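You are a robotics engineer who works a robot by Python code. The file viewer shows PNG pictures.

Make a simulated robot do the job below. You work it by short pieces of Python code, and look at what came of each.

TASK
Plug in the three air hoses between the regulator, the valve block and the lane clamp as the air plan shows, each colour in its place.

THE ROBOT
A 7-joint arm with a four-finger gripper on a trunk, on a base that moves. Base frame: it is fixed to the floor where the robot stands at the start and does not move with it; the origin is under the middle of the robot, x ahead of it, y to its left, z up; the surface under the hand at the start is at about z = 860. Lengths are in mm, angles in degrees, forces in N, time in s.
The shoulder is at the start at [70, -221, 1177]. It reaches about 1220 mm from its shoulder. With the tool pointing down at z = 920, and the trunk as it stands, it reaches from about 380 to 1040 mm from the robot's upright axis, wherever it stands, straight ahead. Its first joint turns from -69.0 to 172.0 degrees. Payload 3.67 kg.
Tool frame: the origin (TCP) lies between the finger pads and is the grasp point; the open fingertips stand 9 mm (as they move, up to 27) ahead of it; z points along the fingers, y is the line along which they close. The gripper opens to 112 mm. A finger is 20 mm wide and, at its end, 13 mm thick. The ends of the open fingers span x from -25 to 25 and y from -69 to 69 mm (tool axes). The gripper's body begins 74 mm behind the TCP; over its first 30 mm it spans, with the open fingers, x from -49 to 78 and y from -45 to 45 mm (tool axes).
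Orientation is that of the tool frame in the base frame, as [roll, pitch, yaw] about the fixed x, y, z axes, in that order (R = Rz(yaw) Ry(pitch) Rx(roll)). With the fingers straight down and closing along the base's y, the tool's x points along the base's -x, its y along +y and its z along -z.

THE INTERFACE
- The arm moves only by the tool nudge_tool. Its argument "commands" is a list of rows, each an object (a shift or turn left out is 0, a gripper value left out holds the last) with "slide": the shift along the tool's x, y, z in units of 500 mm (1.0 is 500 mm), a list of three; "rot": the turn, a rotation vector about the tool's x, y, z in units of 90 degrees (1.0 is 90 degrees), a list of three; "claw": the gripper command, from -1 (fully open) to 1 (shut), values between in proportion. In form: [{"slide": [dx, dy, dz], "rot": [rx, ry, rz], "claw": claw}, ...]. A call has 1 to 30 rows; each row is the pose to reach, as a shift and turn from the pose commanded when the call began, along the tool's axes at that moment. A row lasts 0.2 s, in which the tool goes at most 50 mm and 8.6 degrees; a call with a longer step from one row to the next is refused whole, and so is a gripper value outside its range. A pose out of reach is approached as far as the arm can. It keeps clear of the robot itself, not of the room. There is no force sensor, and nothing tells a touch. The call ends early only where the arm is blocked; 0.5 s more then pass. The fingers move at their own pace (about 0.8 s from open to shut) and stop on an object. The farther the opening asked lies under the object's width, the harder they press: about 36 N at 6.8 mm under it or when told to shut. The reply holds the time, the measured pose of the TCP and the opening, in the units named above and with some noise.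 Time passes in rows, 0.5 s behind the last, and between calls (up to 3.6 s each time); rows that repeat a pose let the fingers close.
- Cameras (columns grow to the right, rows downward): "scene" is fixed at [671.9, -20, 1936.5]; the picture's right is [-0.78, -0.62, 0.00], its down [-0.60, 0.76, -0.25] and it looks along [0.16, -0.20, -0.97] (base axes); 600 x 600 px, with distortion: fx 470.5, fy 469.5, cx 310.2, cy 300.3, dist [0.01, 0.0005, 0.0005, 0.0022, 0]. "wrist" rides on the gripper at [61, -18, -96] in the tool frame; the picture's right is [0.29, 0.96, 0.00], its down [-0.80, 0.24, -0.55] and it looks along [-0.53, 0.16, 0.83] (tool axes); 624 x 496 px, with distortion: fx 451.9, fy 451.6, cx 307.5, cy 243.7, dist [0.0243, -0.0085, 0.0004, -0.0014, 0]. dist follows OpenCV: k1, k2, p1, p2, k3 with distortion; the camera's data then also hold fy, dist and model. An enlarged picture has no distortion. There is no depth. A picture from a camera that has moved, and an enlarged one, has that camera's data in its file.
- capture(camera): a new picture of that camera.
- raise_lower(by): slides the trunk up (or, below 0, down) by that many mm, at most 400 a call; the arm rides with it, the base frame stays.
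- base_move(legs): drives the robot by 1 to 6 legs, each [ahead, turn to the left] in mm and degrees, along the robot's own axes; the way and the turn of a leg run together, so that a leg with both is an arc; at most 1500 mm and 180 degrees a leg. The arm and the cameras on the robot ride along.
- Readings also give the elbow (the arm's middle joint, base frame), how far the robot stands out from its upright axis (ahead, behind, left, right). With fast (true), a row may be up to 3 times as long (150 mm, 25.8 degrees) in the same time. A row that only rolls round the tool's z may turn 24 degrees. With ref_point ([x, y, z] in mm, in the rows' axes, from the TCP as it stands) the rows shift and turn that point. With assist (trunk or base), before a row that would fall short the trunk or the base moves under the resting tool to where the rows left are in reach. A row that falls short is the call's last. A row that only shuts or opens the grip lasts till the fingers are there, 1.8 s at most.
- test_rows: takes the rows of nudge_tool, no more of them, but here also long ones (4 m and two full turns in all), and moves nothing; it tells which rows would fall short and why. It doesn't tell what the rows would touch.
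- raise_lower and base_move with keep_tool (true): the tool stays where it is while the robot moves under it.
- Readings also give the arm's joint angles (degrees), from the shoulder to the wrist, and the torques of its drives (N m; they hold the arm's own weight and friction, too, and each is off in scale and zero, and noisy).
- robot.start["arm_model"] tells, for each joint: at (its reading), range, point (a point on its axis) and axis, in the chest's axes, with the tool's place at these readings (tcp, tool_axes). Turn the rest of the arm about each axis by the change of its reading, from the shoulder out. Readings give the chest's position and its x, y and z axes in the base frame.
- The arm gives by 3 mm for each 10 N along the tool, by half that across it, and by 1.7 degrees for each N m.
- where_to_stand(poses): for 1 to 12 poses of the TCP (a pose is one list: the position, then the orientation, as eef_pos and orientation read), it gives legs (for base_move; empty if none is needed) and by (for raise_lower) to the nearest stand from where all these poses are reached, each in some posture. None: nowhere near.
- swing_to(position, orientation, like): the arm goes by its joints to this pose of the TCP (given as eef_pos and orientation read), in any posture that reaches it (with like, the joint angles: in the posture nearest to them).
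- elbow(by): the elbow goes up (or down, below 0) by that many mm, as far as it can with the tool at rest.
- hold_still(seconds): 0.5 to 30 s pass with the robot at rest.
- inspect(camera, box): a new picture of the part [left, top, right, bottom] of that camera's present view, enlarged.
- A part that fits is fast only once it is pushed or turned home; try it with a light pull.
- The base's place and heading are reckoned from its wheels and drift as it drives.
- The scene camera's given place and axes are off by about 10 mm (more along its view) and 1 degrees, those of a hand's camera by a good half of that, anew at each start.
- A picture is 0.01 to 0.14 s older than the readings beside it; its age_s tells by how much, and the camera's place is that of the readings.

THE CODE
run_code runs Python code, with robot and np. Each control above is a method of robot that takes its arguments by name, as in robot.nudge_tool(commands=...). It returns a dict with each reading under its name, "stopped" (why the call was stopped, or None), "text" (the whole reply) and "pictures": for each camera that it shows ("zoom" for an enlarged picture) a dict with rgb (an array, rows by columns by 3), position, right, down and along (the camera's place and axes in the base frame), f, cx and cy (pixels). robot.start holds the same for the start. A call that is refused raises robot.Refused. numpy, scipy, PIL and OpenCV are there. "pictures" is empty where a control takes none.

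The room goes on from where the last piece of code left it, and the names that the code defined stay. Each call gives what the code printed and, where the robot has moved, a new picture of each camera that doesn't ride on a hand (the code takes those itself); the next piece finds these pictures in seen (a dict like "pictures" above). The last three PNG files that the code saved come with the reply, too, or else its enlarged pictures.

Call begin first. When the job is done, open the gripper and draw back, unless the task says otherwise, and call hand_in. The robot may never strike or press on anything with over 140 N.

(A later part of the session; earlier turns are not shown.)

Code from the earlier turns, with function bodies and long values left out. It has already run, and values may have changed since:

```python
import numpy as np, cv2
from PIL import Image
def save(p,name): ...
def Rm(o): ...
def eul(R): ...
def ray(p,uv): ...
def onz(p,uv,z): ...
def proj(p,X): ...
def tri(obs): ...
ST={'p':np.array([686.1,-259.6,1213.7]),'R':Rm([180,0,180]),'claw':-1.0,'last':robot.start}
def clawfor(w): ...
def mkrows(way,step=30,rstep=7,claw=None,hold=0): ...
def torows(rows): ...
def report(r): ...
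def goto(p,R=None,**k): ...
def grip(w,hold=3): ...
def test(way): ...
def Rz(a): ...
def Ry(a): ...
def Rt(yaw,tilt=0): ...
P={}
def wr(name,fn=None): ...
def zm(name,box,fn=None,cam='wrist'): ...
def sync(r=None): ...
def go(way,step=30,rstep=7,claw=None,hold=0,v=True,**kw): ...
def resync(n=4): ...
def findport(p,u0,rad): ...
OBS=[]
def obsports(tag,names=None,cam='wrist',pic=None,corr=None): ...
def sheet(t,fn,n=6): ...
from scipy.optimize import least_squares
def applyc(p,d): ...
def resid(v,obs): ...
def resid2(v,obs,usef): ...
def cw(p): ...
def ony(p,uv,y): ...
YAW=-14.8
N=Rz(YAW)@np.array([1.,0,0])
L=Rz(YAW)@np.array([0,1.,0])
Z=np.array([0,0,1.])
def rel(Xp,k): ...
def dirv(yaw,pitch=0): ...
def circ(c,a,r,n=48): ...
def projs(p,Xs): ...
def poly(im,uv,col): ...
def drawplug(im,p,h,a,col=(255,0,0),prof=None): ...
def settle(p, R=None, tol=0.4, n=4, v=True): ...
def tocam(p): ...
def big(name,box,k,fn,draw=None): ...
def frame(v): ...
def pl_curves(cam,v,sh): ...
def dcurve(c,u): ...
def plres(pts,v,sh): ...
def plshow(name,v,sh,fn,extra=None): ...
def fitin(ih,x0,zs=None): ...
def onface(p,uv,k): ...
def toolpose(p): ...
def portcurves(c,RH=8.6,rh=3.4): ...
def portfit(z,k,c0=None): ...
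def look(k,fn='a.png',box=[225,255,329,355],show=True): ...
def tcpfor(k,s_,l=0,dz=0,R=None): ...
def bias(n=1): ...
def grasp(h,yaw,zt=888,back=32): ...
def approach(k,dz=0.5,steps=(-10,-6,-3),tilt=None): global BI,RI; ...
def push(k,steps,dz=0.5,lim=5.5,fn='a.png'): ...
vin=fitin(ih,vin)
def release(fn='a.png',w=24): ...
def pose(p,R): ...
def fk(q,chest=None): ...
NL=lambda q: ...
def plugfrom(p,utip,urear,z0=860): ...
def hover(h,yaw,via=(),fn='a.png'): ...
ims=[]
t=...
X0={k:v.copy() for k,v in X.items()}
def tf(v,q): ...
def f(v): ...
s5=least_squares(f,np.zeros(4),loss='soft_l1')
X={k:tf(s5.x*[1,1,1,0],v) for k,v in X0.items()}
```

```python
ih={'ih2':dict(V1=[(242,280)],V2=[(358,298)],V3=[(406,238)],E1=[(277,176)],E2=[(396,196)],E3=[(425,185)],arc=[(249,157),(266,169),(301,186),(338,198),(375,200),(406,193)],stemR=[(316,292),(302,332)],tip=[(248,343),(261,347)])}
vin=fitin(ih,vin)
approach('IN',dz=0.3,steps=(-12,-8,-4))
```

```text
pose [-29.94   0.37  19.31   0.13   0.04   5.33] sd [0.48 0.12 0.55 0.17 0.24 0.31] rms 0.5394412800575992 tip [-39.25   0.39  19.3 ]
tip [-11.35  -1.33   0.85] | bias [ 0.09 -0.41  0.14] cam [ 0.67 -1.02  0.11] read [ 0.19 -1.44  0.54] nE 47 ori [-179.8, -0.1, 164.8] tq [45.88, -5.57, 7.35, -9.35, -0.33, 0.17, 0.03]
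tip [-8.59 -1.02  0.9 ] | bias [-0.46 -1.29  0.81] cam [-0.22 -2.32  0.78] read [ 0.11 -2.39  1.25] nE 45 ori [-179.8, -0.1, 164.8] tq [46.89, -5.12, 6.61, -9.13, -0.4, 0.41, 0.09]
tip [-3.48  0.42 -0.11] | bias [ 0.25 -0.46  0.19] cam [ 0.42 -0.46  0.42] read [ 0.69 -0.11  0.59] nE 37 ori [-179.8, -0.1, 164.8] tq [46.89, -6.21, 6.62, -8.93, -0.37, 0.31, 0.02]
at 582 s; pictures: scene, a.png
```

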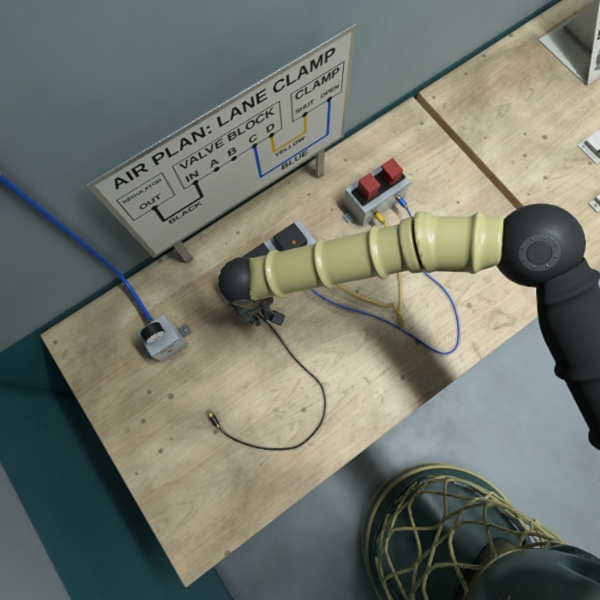

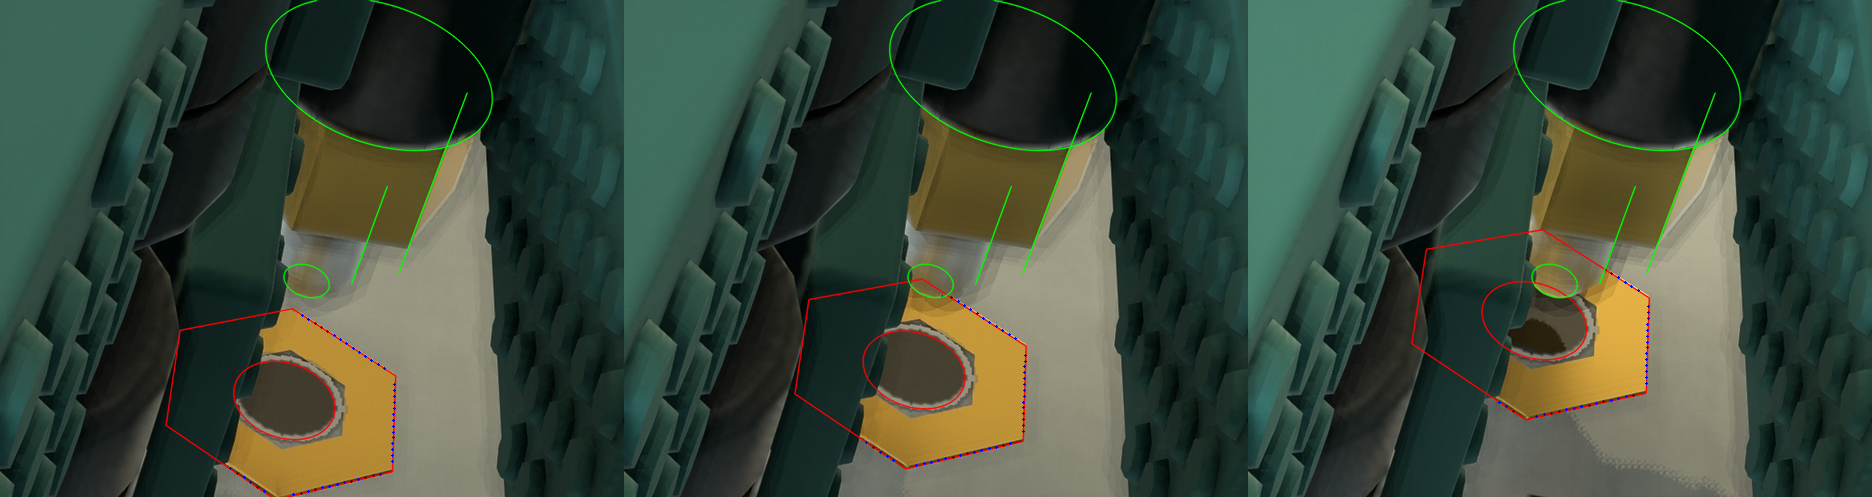

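```python
push('IN',(-1,2,5,8,11,13),dz=0.4,lim=4.6); print(ST['last']['joint angles'])
```

```text
-1 tip [-1.68  0.3   0.13] | bias [-0.58 -0.19  0.11] cam [ 0.07 -1.76  0.81] read [ 0.19 -1.69  0.14] nE 37 ori [-179.8, -0.1, 164.8] tq [46.78, -4.47, 6.48, -8.66, -0.42, 0.3, 0.08]
2 tip [1.22 0.04 0.09] | bias [-0.68 -0.41  0.07] cam [-0.43 -1.52  0.5 ] read [-0.53 -0.15 -0.16] nE 32 ori [-179.8, -0.1, 164.8] tq [46.04, -4.86, 6.29, -10.48, -0.66, 0.79, -0.1]
5 tip [ 2.76 -0.19  0.93] | bias [-2.14 -0.67  0.92] cam [-2.46 -1.69  1.18] read [-0.71 -1.79  1.24] nE 31 ori [-179.7, -0.2, 164.6] tq [46.26, -4.08, 5.47, -12.37, -1.48, 1.62, 0.05]
8 tip [ 3.97 -0.17  1.19] | bias [-3.78 -0.55  1.48] cam [-2.78 -1.62  1.64] read [-4.15 -1.7   1.44] nE 31 ori [-179.7, -0.6, 164.5] tq [49.0, -4.31, 6.67, -14.02, -2.05, 2.76, -0.08]
11 tip [ 7.51 -0.12  0.77] | bias [-3.26 -0.46  1.03] cam [-2.73 -0.88  1.27] read [-2.77 -1.06  1.44] nE 23 ori [-179.7, -0.5, 164.6] tq [47.67, -5.49, 6.71, -13.57, -1.73, 2.43, -0.03]
13 tip [ 8.86 -0.04  0.5 ] | bias [-3.94 -0.41  0.7 ] cam [-3.63 -1.09  0.73] read [-3.23 -1.79  1.14] nE 18 ori [-179.7, -0.5, 164.6] tq [48.25, -5.21, 7.22, -13.48, -1.69, 2.54, -0.06]
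[112.7, 25.9, 46.3, 78.5, -60.2, -64.7, 55.5]
at 587 s; pictures: scene, a.png
```

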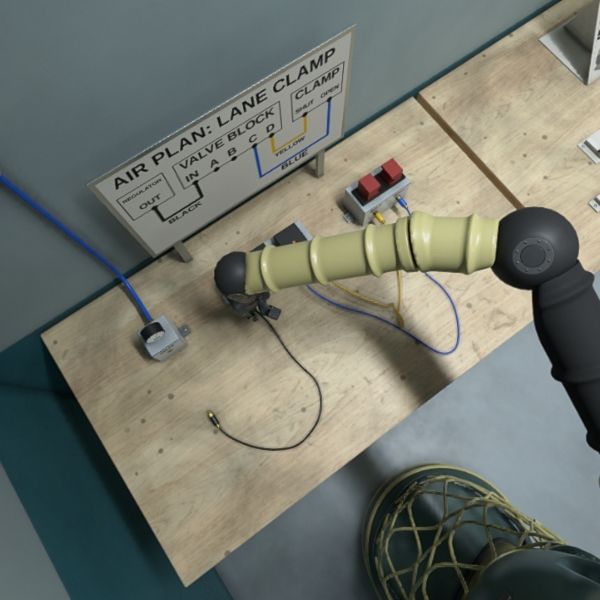

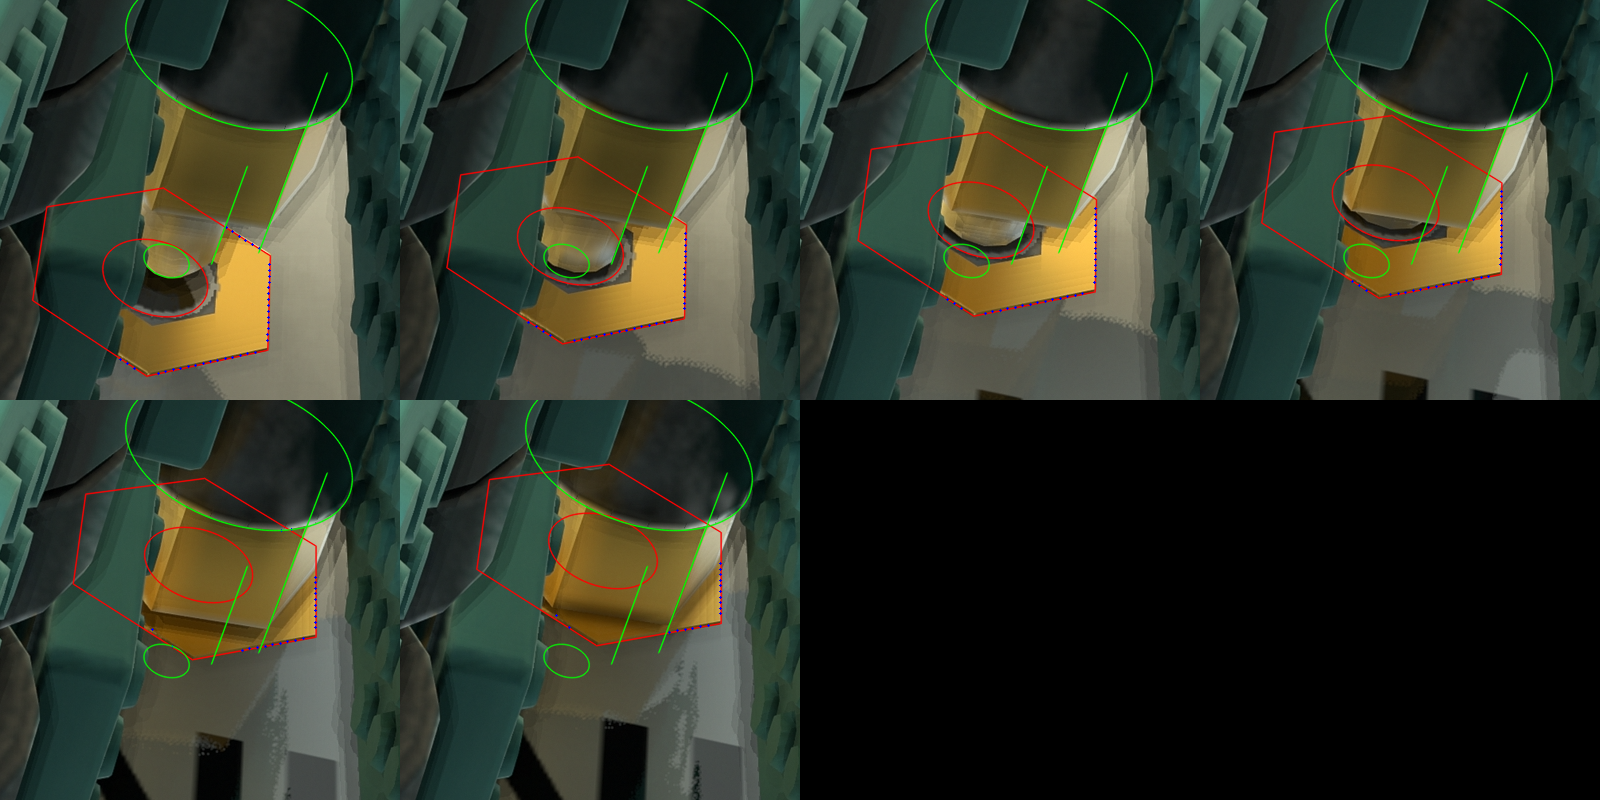

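```python
push('IN',(15,16.5),dz=0.4,lim=5)
push('IN',(10,7,9.5),dz=0.4,lim=99,fn='b.png')
```

```text
15 tip [8.9  0.   0.42] | bias [-5.78 -0.39  0.84] cam [-5.37  0.49  1.19] read [-5.14 -1.76  1.24] nE 16 ori [-179.6, -0.6, 164.6] tq [49.81, -4.07, 7.43, -16.12, -2.48, 3.57, -0.16]
16.5 tip [8.98 0.   0.31] | bias [-7.14 -0.31  0.85] cam [-6.95 -0.08  0.79] read [-6.54 -1.74  1.34] nE 19 ori [-179.6, -1.0, 164.7] tq [51.62, -2.45, 7.56, -18.13, -3.26, 4.75, -0.09]
10 tip [9.05 0.03 0.28] | bias [-0.79 -0.38  0.41] cam [-0.44 -1.09  0.24] read [-0.23 -1.79  0.94] nE 15 ori [-179.8, -0.2, 164.7] tq [47.55, -4.66, 6.85, -11.25, -0.93, 1.51, -0.05]
7 tip [ 8.64 -0.12  0.75] | bias [ 1.64 -0.57  0.54] cam [ 2.5  -1.33  1.43] read [ 2.57 -1.84  0.74] nE 28 ori [-179.9, 0.2, 164.9] tq [45.87, -6.98, 6.95, -7.18, 0.36, -0.63, 0.05]
9.5 tip [ 8.65 -0.11  0.75] | bias [-0.78 -0.65  0.66] cam [-0.73 -0.68  1.02] read [ 0.1  -1.94  0.84] nE 16 ori [-179.9, -0.1, 164.7] tq [46.29, -4.72, 6.35, -9.32, -0.42, 0.24, 0.03]
at 591 s; pictures: scene, a.png, b.png
```

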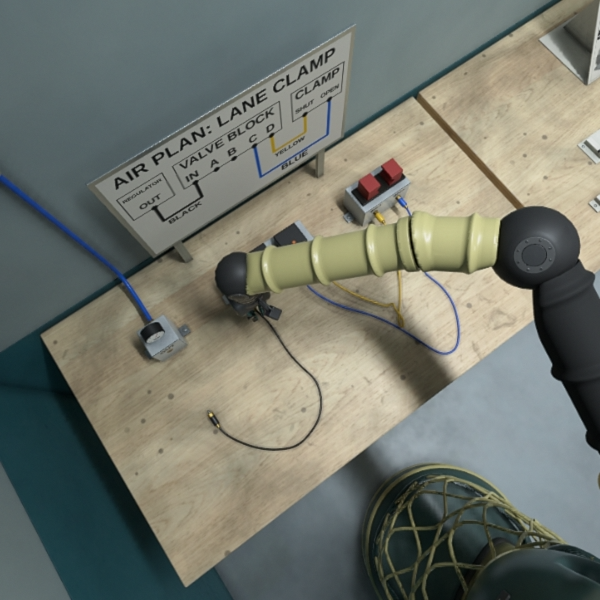

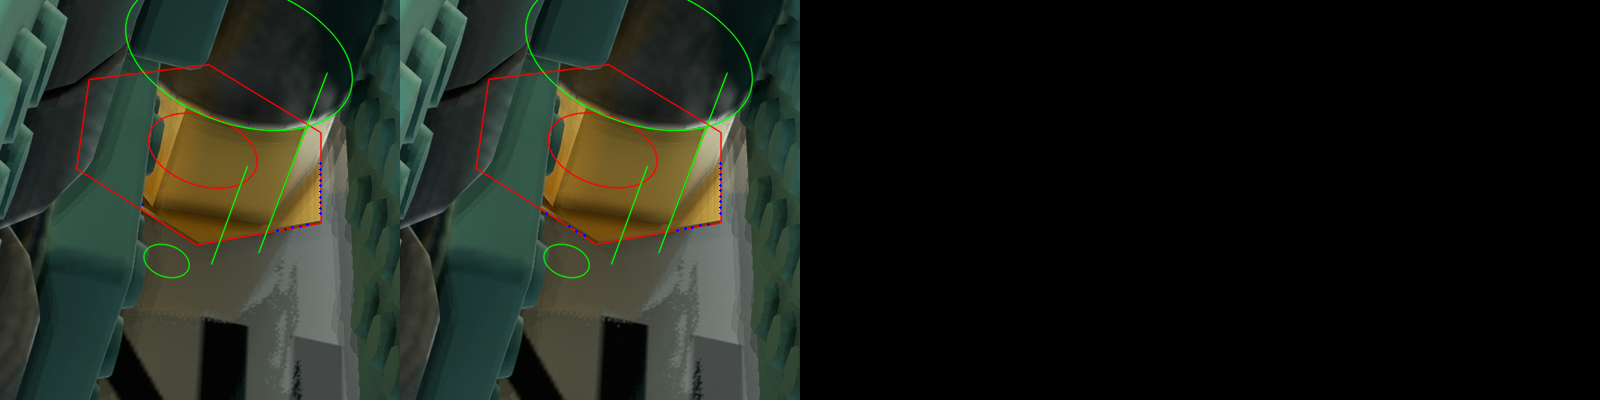

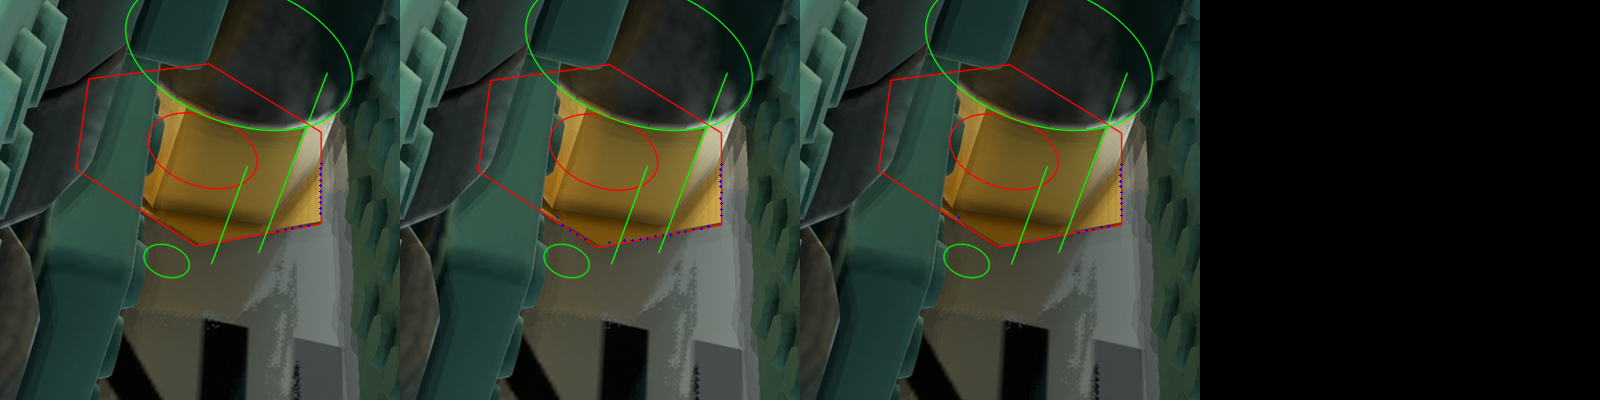

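```python
release(w=28)
goto([800,140,980],Rt(-20),claw=-1,hold=1)
p=wr('k5','b.png')
```

```text
t 591.7 pos [937.6, -132.9, 924.1] ori [-179.9, -0.1, 164.7] w 27.6 err [-0.6  -1.2  -0.26] [-0.08  0.08 -0.22] stop None
t 593.8 pos [899.6, -121.9, 1014.7] ori [-179.9, 0.2, 165.3] w 27.6 err [ 0.07 -0.42  0.34] [-0.15 -0.17  0.1 ] stop None
t 596.4 pos [801.0, 139.7, 978.4] ori [-179.6, 0.0, 160.1] w 112.0 err [ 1.  -0.3 -1.6] [-0.38  0.14  0.1 ] stop None
at 596 s; pictures: scene, a.png, b.png
```

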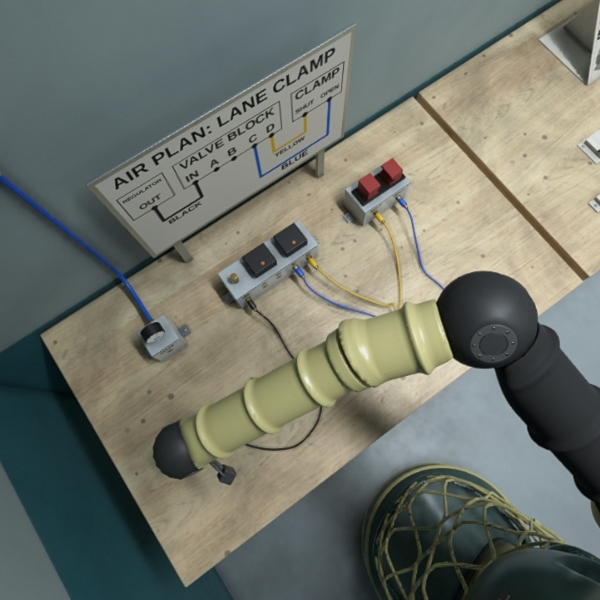

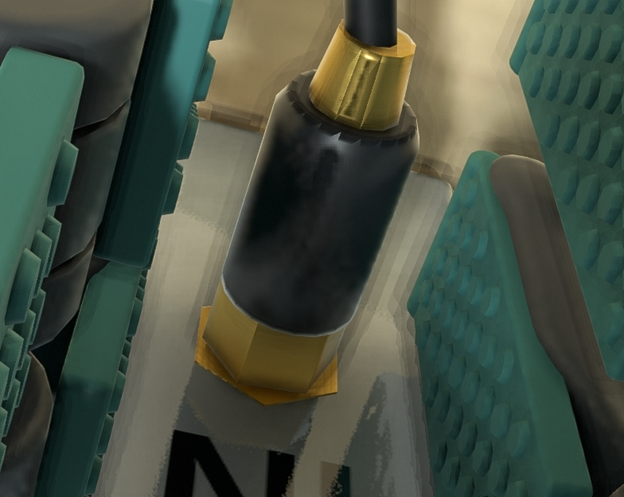

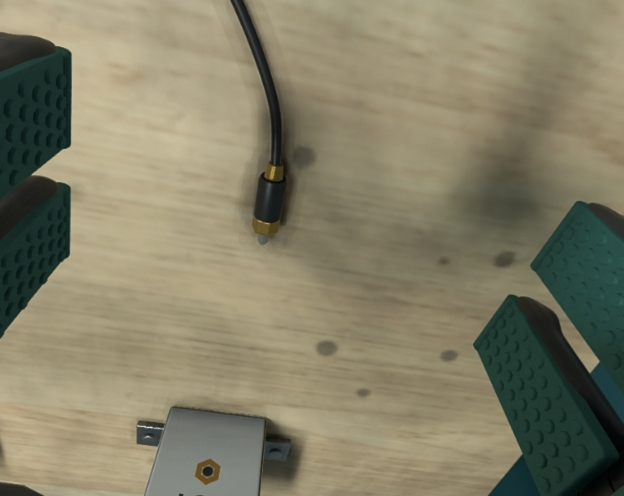

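```python
OBS.clear(); obsports('q0',['OUT'])
h,yaw=plugfrom(P['k5'],(262,244),(276,166))
hover(h,yaw)
obsports('q1',['OUT'])
for o in OBS:
    q=cw(o['p']); oo,vv=ray(q,o['uv']); e=X['OUT']-oo; e=e-(e@vv)*vv; print(e)
```

```text
q0 ['OUT']
len 45.4 h [865.12 112.14 867.  ] yaw -14.6
t 598.2 pos [832.9, 119.6, 909.1] ori [-179.8, 0.0, 165.3] w 27.7 err [ 0.5  -1.08 -0.9 ] [-0.19  0.05 -0.12] stop None
cam tcp [833.03 120.24 910.12] read [832.9, 119.6, 909.1] want [834.15 120.19 910.  ] [113.4, 8.7, 50.0, 85.6, -59.7, -59.4, 77.2] [612.2, -238.1, 1362.8]
q1 []
[0.13 0.36 0.04]
at 598 s; pictures: scene, a.png
```

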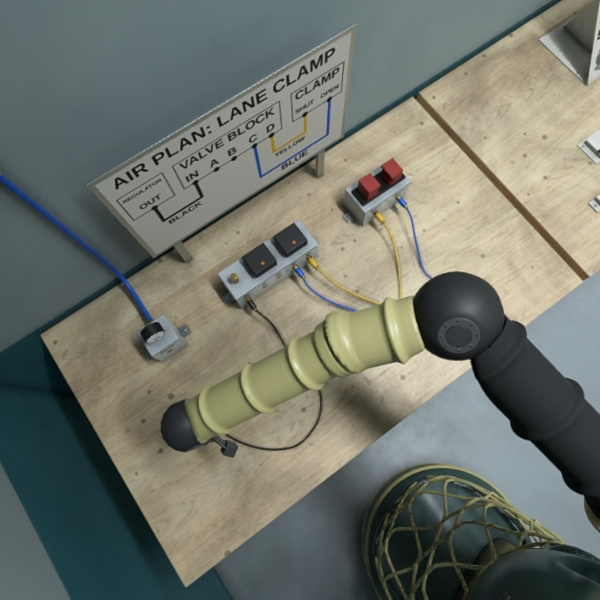

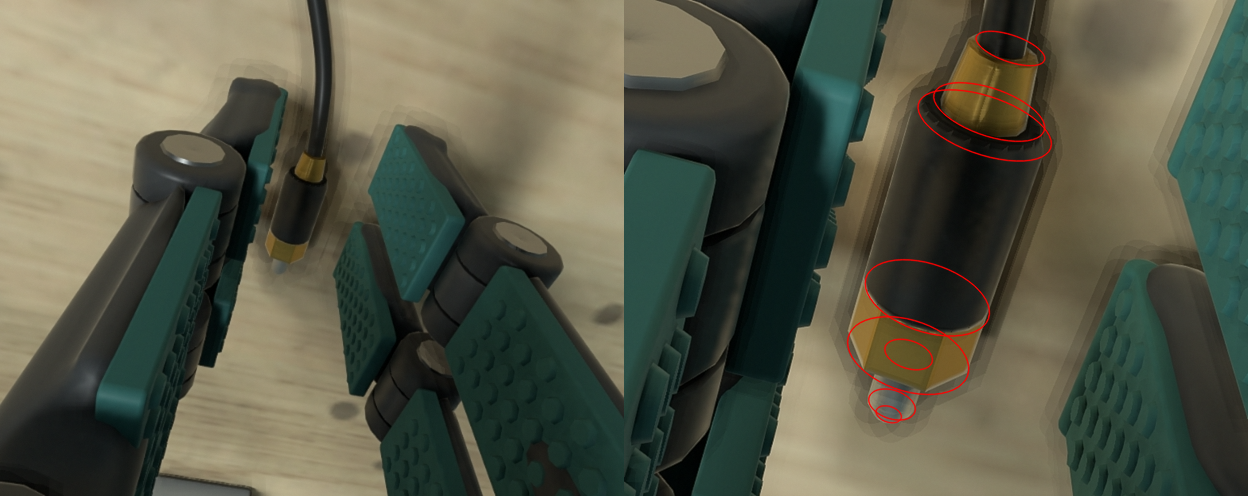

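```python
grasp(h,yaw,zt=888.3,back=33)
assert 12.5<ST['last']['gripper_width']<15.5
print(test([(X['OUT']-N*62+Z*23,Rt(YAW,1)),(X['OUT']-N*20+Z*21,Rt(YAW,0))]))
go([(X['OUT']-N*100+Z*25,Rt(YAW,1)),(X['OUT']-N*64+Z*23,Rt(YAW,1))],step=12,rstep=5,hold=1)
z=zm('ih2',[235,245,339,345]); big('ih2',[200,120,460,360],4,'b.png')
wr('w','c.png')
```

```text
t 599.2 pos [832.3, 120.7, 888.1] ori [-179.8, -0.1, 165.3] w 27.7 err [-0.33 -0.5  -0.59] [-0.17  0.15 -0.12] stop None
t 600.6 pos [832.4, 120.5, 888.3] ori [-179.8, -0.1, 165.3] w 13.7 err [-0.23 -0.7  -0.39] [-0.17  0.15 -0.12] stop None
t 601.7 pos [832.3, 120.2, 923.3] ori [-179.8, -0.1, 165.3] w 13.7 err [-0.33 -1.   -0.39] [-0.17  0.15 -0.12] stop None
every row is in reach
t 604.9 pos [958.0, 79.3, 927.9] ori [-179.9, 1.1, 165.2] w 13.7 err [-0.73 -0.25 -0.03] [-0.12 -0.07 -0.  ] stop None
at 605 s; pictures: scene, a.png, b.png, c.png
```

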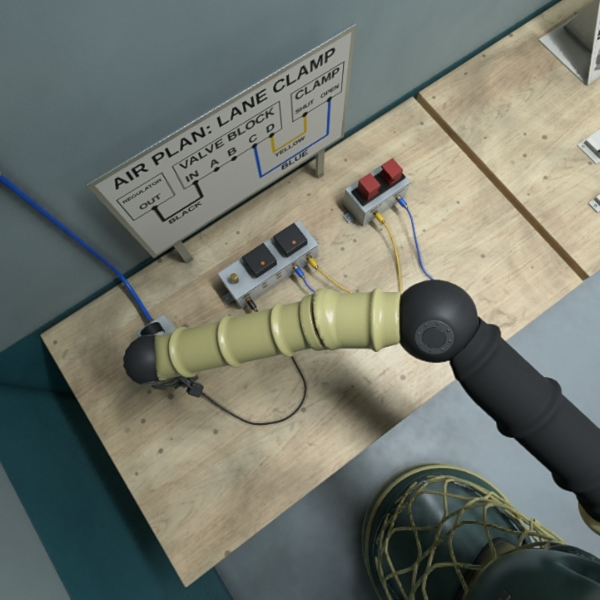

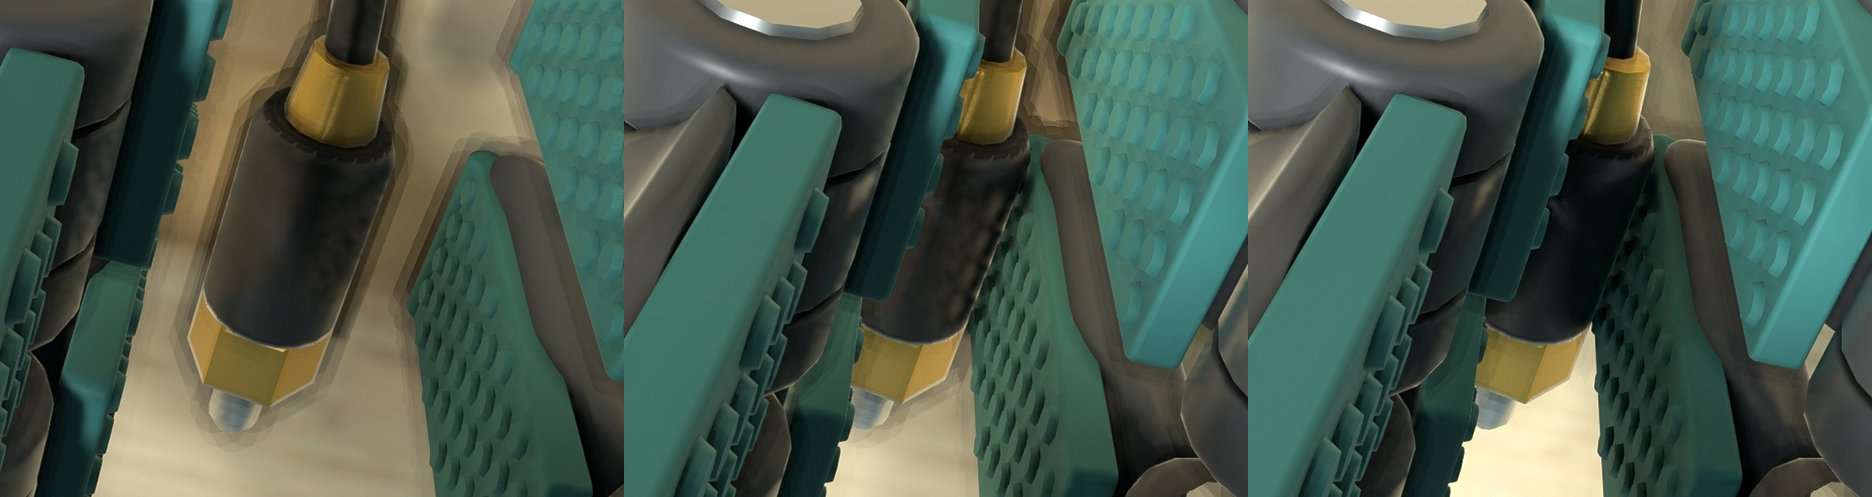

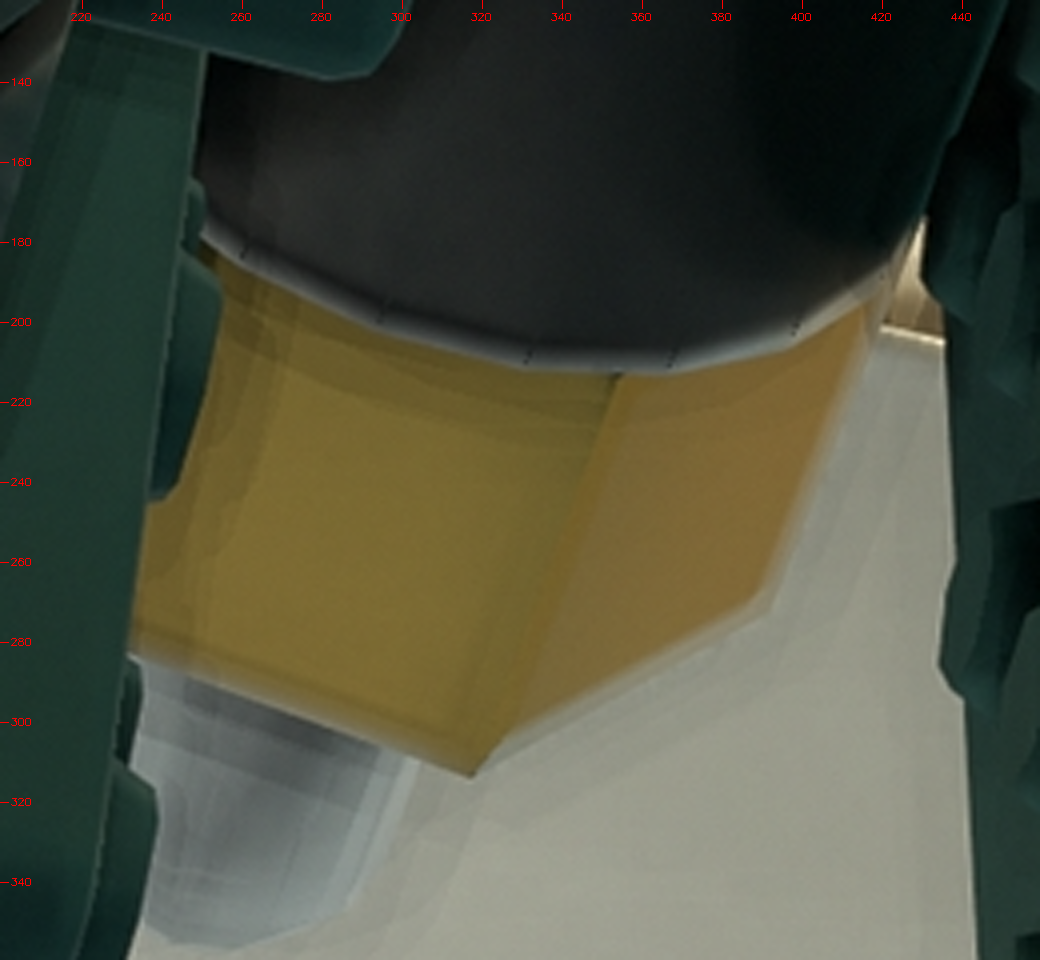

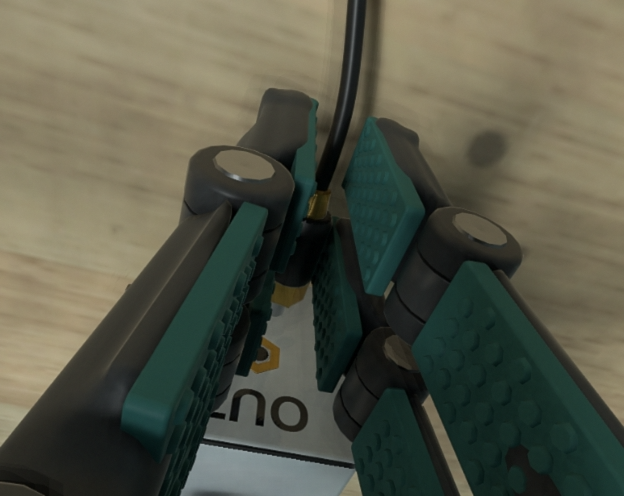

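```python
ih={'ih2':dict(V2=[(318,314)],V3=[(392,273)],E2=[(356,214)],E3=[(420,202)],arc=[(250,179),(260,186),(294,203),(331,212),(367,214),(398,207),(421,190)],stemR=[(305,310),(288,346)],tip=[(243,355),(258,357)])}
vin=fitin(ih,vin)
approach('OUT',dz=0.3,steps=(-12,-8,-4))
```

```text
pose [-32.69   0.42  21.15  -0.58   0.42 -10.92] sd [0.77 0.19 0.88 0.18 0.31 0.41] rms 0.7856779354645936 tip [-42.     0.32  21.08]
tip [-11.15  -0.1   -0.28] | bias [ 0.09 -0.53 -0.84] cam [ 0.93 -0.51 -0.25] read [ 0.81 -1.54 -0.05] nE 34 ori [-179.8, -0.1, 165.8] tq [51.36, 0.73, 5.15, -10.52, -0.41, 0.36, 0.01]
tip [-8.52  0.59  1.88] | bias [-0.56 -0.02  0.47] cam [ 0.7  -1.26  0.79] read [-1.08 -0.97  0.44] nE 37 ori [-179.8, -0.1, 165.8] tq [51.45, 0.65, 5.1, -10.28, -0.42, 0.29, 0.04]
tip [-4.22  0.14 -0.29] | bias [-0.64 -0.01 -0.78] cam [ 0.32 -1.13 -0.75] read [-0.43 -1.05 -0.11] nE 37 ori [-179.8, -0.1, 165.8] tq [51.24, 0.0, 5.23, -10.73, -0.46, 0.31, 0.08]
at 607 s; pictures: scene, a.png
```

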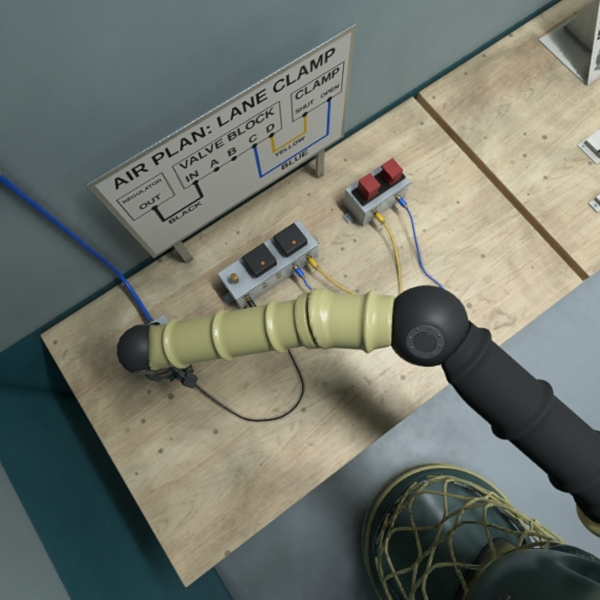

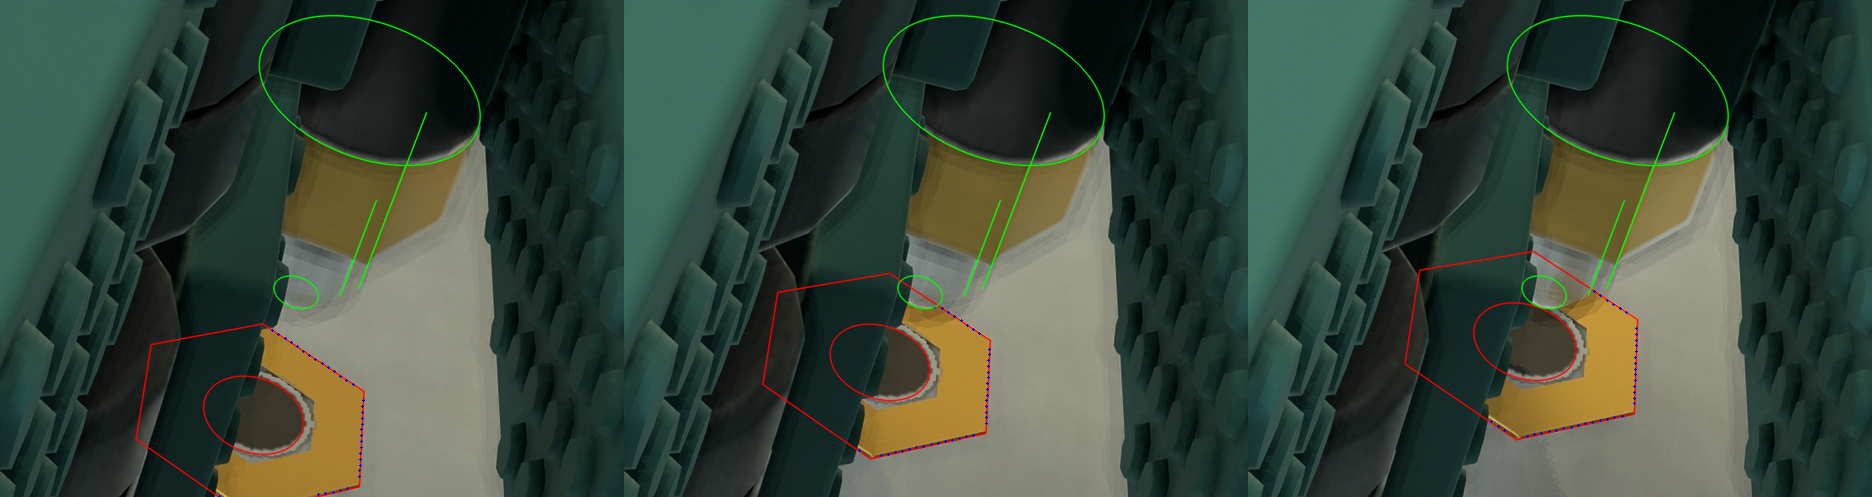

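```python
push('OUT',(-1,2,5,8,11,13),dz=0.3,lim=4.2); print(ST['last']['joint angles'])
```

```text
-1 tip [-0.49 -0.19  0.47] | bias [-0.13 -0.34 -0.54] cam [ 0.11 -0.14 -0.95] read [ 0.04 -0.37  0.28] nE 34 ori [-179.8, -0.1, 165.8] tq [51.43, 1.03, 4.8, -10.27, -0.41, 0.36, 0.17]
2 tip [ 1.38  0.08 -0.38] | bias [-1.16  0.01 -1.19] cam [-0.39 -0.31 -0.72] read [-1.18 -0.83 -1.22] nE 33 ori [-180.0, -0.4, 165.8] tq [53.29, 1.73, 5.14, -11.68, -0.79, 0.55, 0.02]
5 tip [ 3.22  0.11 -0.5 ] | bias [-2.26  0.03 -1.2 ] cam [-2.12 -0.36 -1.8 ] read [-1.58 -0.87 -0.12] nE 32 ori [-179.7, -0.5, 165.8] tq [54.14, 3.19, 4.57, -12.78, -1.31, 1.26, -0.02]
8 tip [ 4.99  0.14 -0.7 ] | bias [-3.44  0.12 -1.28] cam [-3.19 -0.48 -0.98] read [-3.38 -0.34 -1.52] nE 30 ori [-179.8, -0.8, 165.7] tq [54.64, 4.28, 4.4, -14.3, -1.79, 2.03, -0.03]
11 tip [ 7.27 -0.1   0.09] | bias [-4.08  0.   -0.35] cam [-3.41  0.48  0.79] read [-3.83 -0.19 -0.72] nE 26 ori [-179.7, -0.9, 165.6] tq [53.9, 4.09, 4.41, -15.21, -1.83, 2.16, -0.15]
13 tip [ 9.12  0.02 -0.22] | bias [-4.33  0.16 -0.85] cam [-3.03 -0.98  0.14] read [-3.11 -0.71 -0.22] nE 26 ori [-179.7, -0.7, 165.5] tq [53.06, 4.33, 4.18, -14.52, -1.83, 2.25, -0.18]
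[105.4, 6.1, 51.6, 57.2, -54.9, -70.7, 56.3]
at 611 s; pictures: scene, a.png
```

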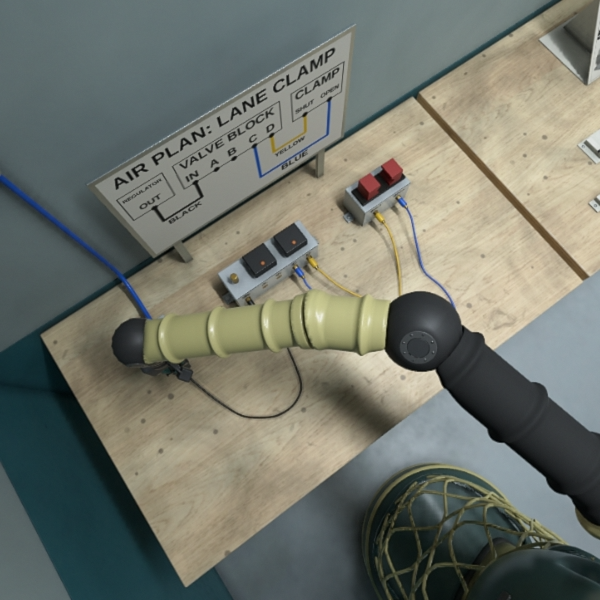

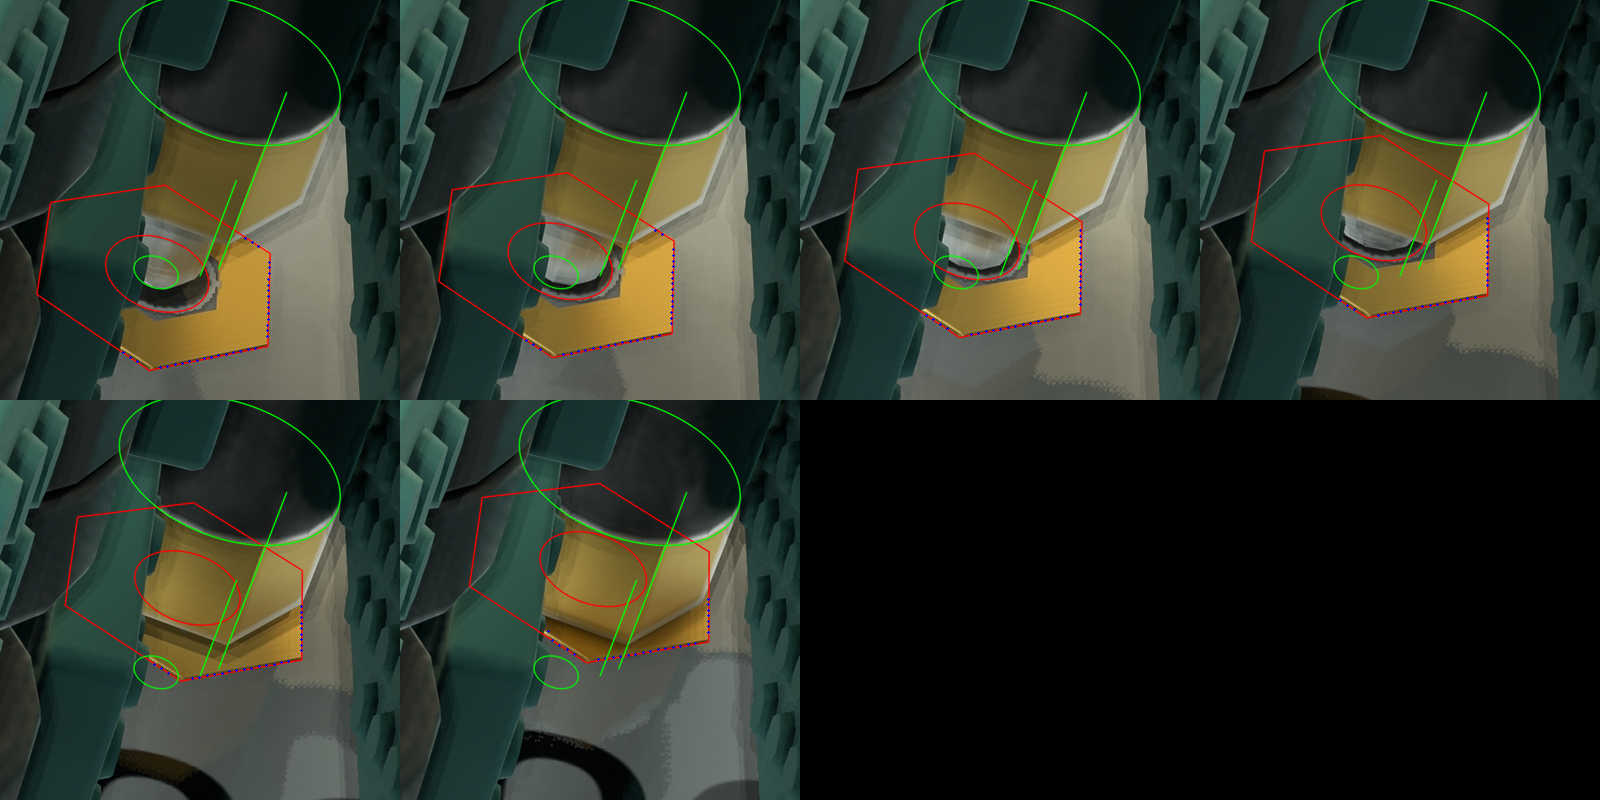

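```python
push('OUT',(15,16.5,18),dz=0.3,lim=4.2)
push('OUT',(11,7.5,10),dz=0.3,lim=99,fn='b.png')
```

```text
15 tip [ 9.77  0.09 -0.52] | bias [-5.59  0.3  -0.96] cam [-4.58 -0.43 -0.53] read [-4.6  -0.68 -0.12] nE 26 ori [-179.8, -0.9, 165.5] tq [54.69, 5.26, 3.92, -16.45, -2.36, 3.07, -0.13]
16.5 tip [ 9.27 -0.03  0.12] | bias [-7.57  0.18 -0.29] cam [-7.01  0.45  0.03] read [-6.61 -0.71  0.48] nE 26 ori [-179.6, -0.9, 165.4] tq [55.42, 6.37, 3.64, -18.44, -3.09, 4.2, -0.24]
18 tip [ 9.86  0.2  -0.57] | bias [-8.43  0.51 -0.88] cam [-7.66 -0.7  -1.85] read [-8.01 -0.68  0.58] nE 26 ori [-179.5, -1.2, 165.4] tq [56.75, 7.87, 3.72, -20.91, -3.74, 5.22, -0.37]
11 tip [9.37 0.01 0.07] | bias [-2.15  0.18 -0.7 ] cam [-1.66 -0.8  -0.84] read [-1.28 -0.86  0.18] nE 26 ori [-179.7, -0.5, 165.6] tq [52.35, 2.84, 5.59, -12.38, -1.16, 1.82, -0.04]
7.5 tip [ 9.72  0.14 -0.33] | bias [ 1.58  0.05 -1.33] cam [ 1.42  0.4  -2.54] read [ 2.05 -1.01 -0.02] nE 27 ori [-179.9, -0.1, 165.7] tq [51.11, 0.99, 4.74, -9.3, -0.01, -0.46, 0.09]
10 tip [ 9.69  0.14 -0.35] | bias [-0.82 -0.04 -1.11] cam [ 0.14 -0.53 -1.39] read [-0.32 -1.08  0.08] nE 27 ori [-179.8, -0.3, 165.6] tq [52.24, 3.59, 4.64, -12.35, -0.95, 0.23, 0.05]
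at 616 s; pictures: scene, a.png, b.png
```

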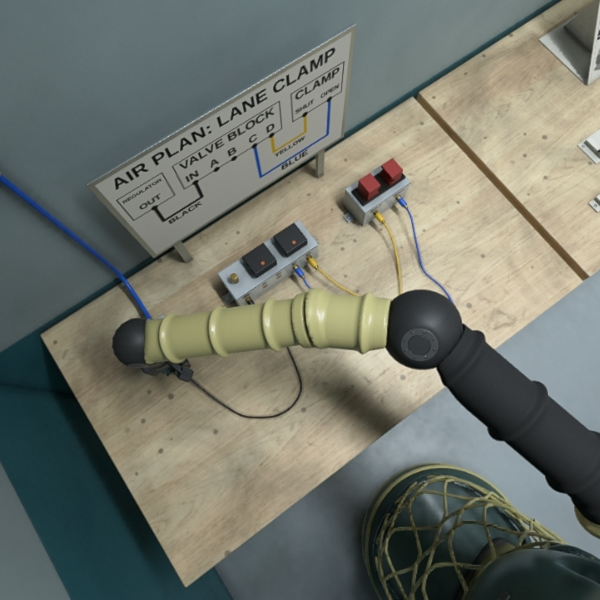

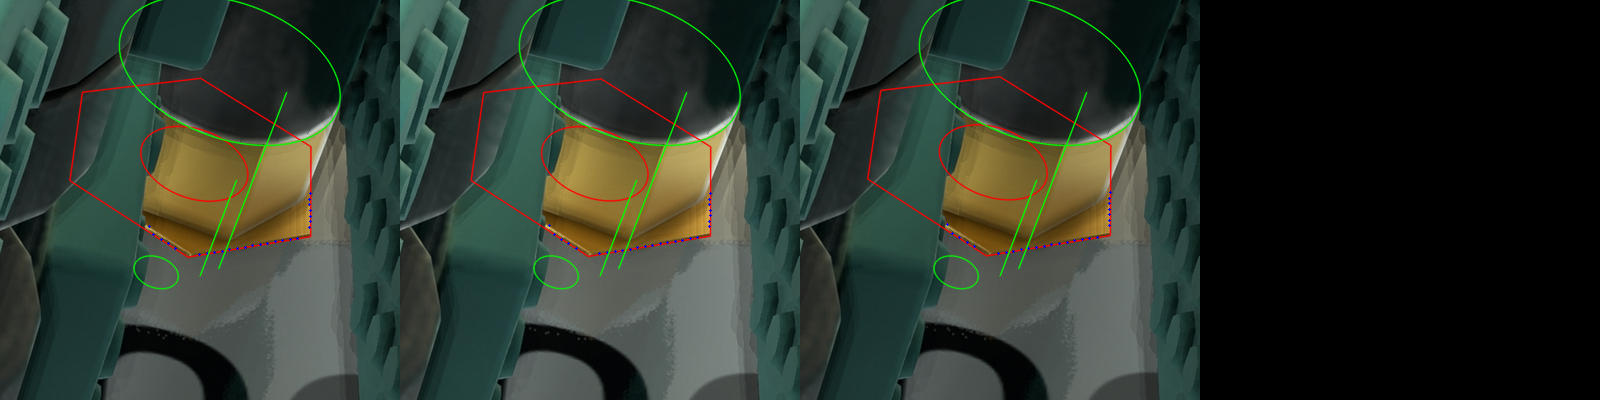

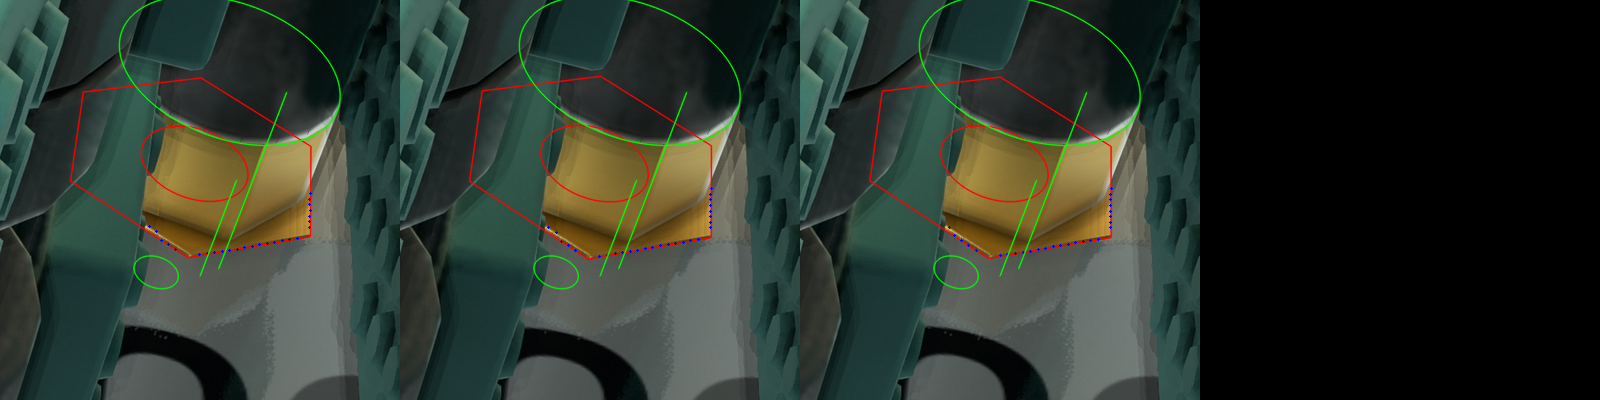

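```python
release(w=28)
tiles=[]
goto(ST['p']+Z*60,claw=-1)
for ks in (['OUT'],['IN'],['C','D'],['SHUT','OPEN']):
    c_=np.mean([X[k] for k in ks],0)
    goto(c_+N*0+L*15+Z*165,Rt(YAW,-10),hold=2,v=False)
    p=wr('v')
    for k in ks:
        u=proj(cw(p),X[k]-N*10); l=int(np.clip(u[0]-52,0,520)); t_=int(np.clip(u[1]-42,0,412))
        tiles.append(zm('vz',[l,t_,l+104,t_+83])['rgb'][:496])
sheet(tiles,'b.png',3)
goto([640,-300,1080],Rt(YAW))
wr('w','c.png')
```

```text
t 616.6 pos [989.9, 68.2, 927.2] ori [-179.8, -0.4, 165.6] w 27.6 err [-0.29 -2.46  0.08] [-0.2   0.03 -0.03] stop None
t 618.7 pos [952.3, 80.0, 1016.2] ori [-179.9, -0.1, 165.2] w 27.6 err [ 0.78 -0.88 -0.92] [-0.07  0.12  0.  ] stop None
t 619.7 pos [952.1, 80.4, 1075.1] ori [180.0, 0.0, 165.2] w 112.0 err [ 0.58 -0.48 -2.02] [0. 0. 0.] stop None
t 631.0 pos [640.5, -301.2, 1081.0] ori [-179.5, 0.1, 165.0] w 112.0 err [ 0.5 -1.2  1. ] [-0.51  0.03 -0.2 ] stop None
at 631 s; pictures: scene, a.png, b.png, c.png
```

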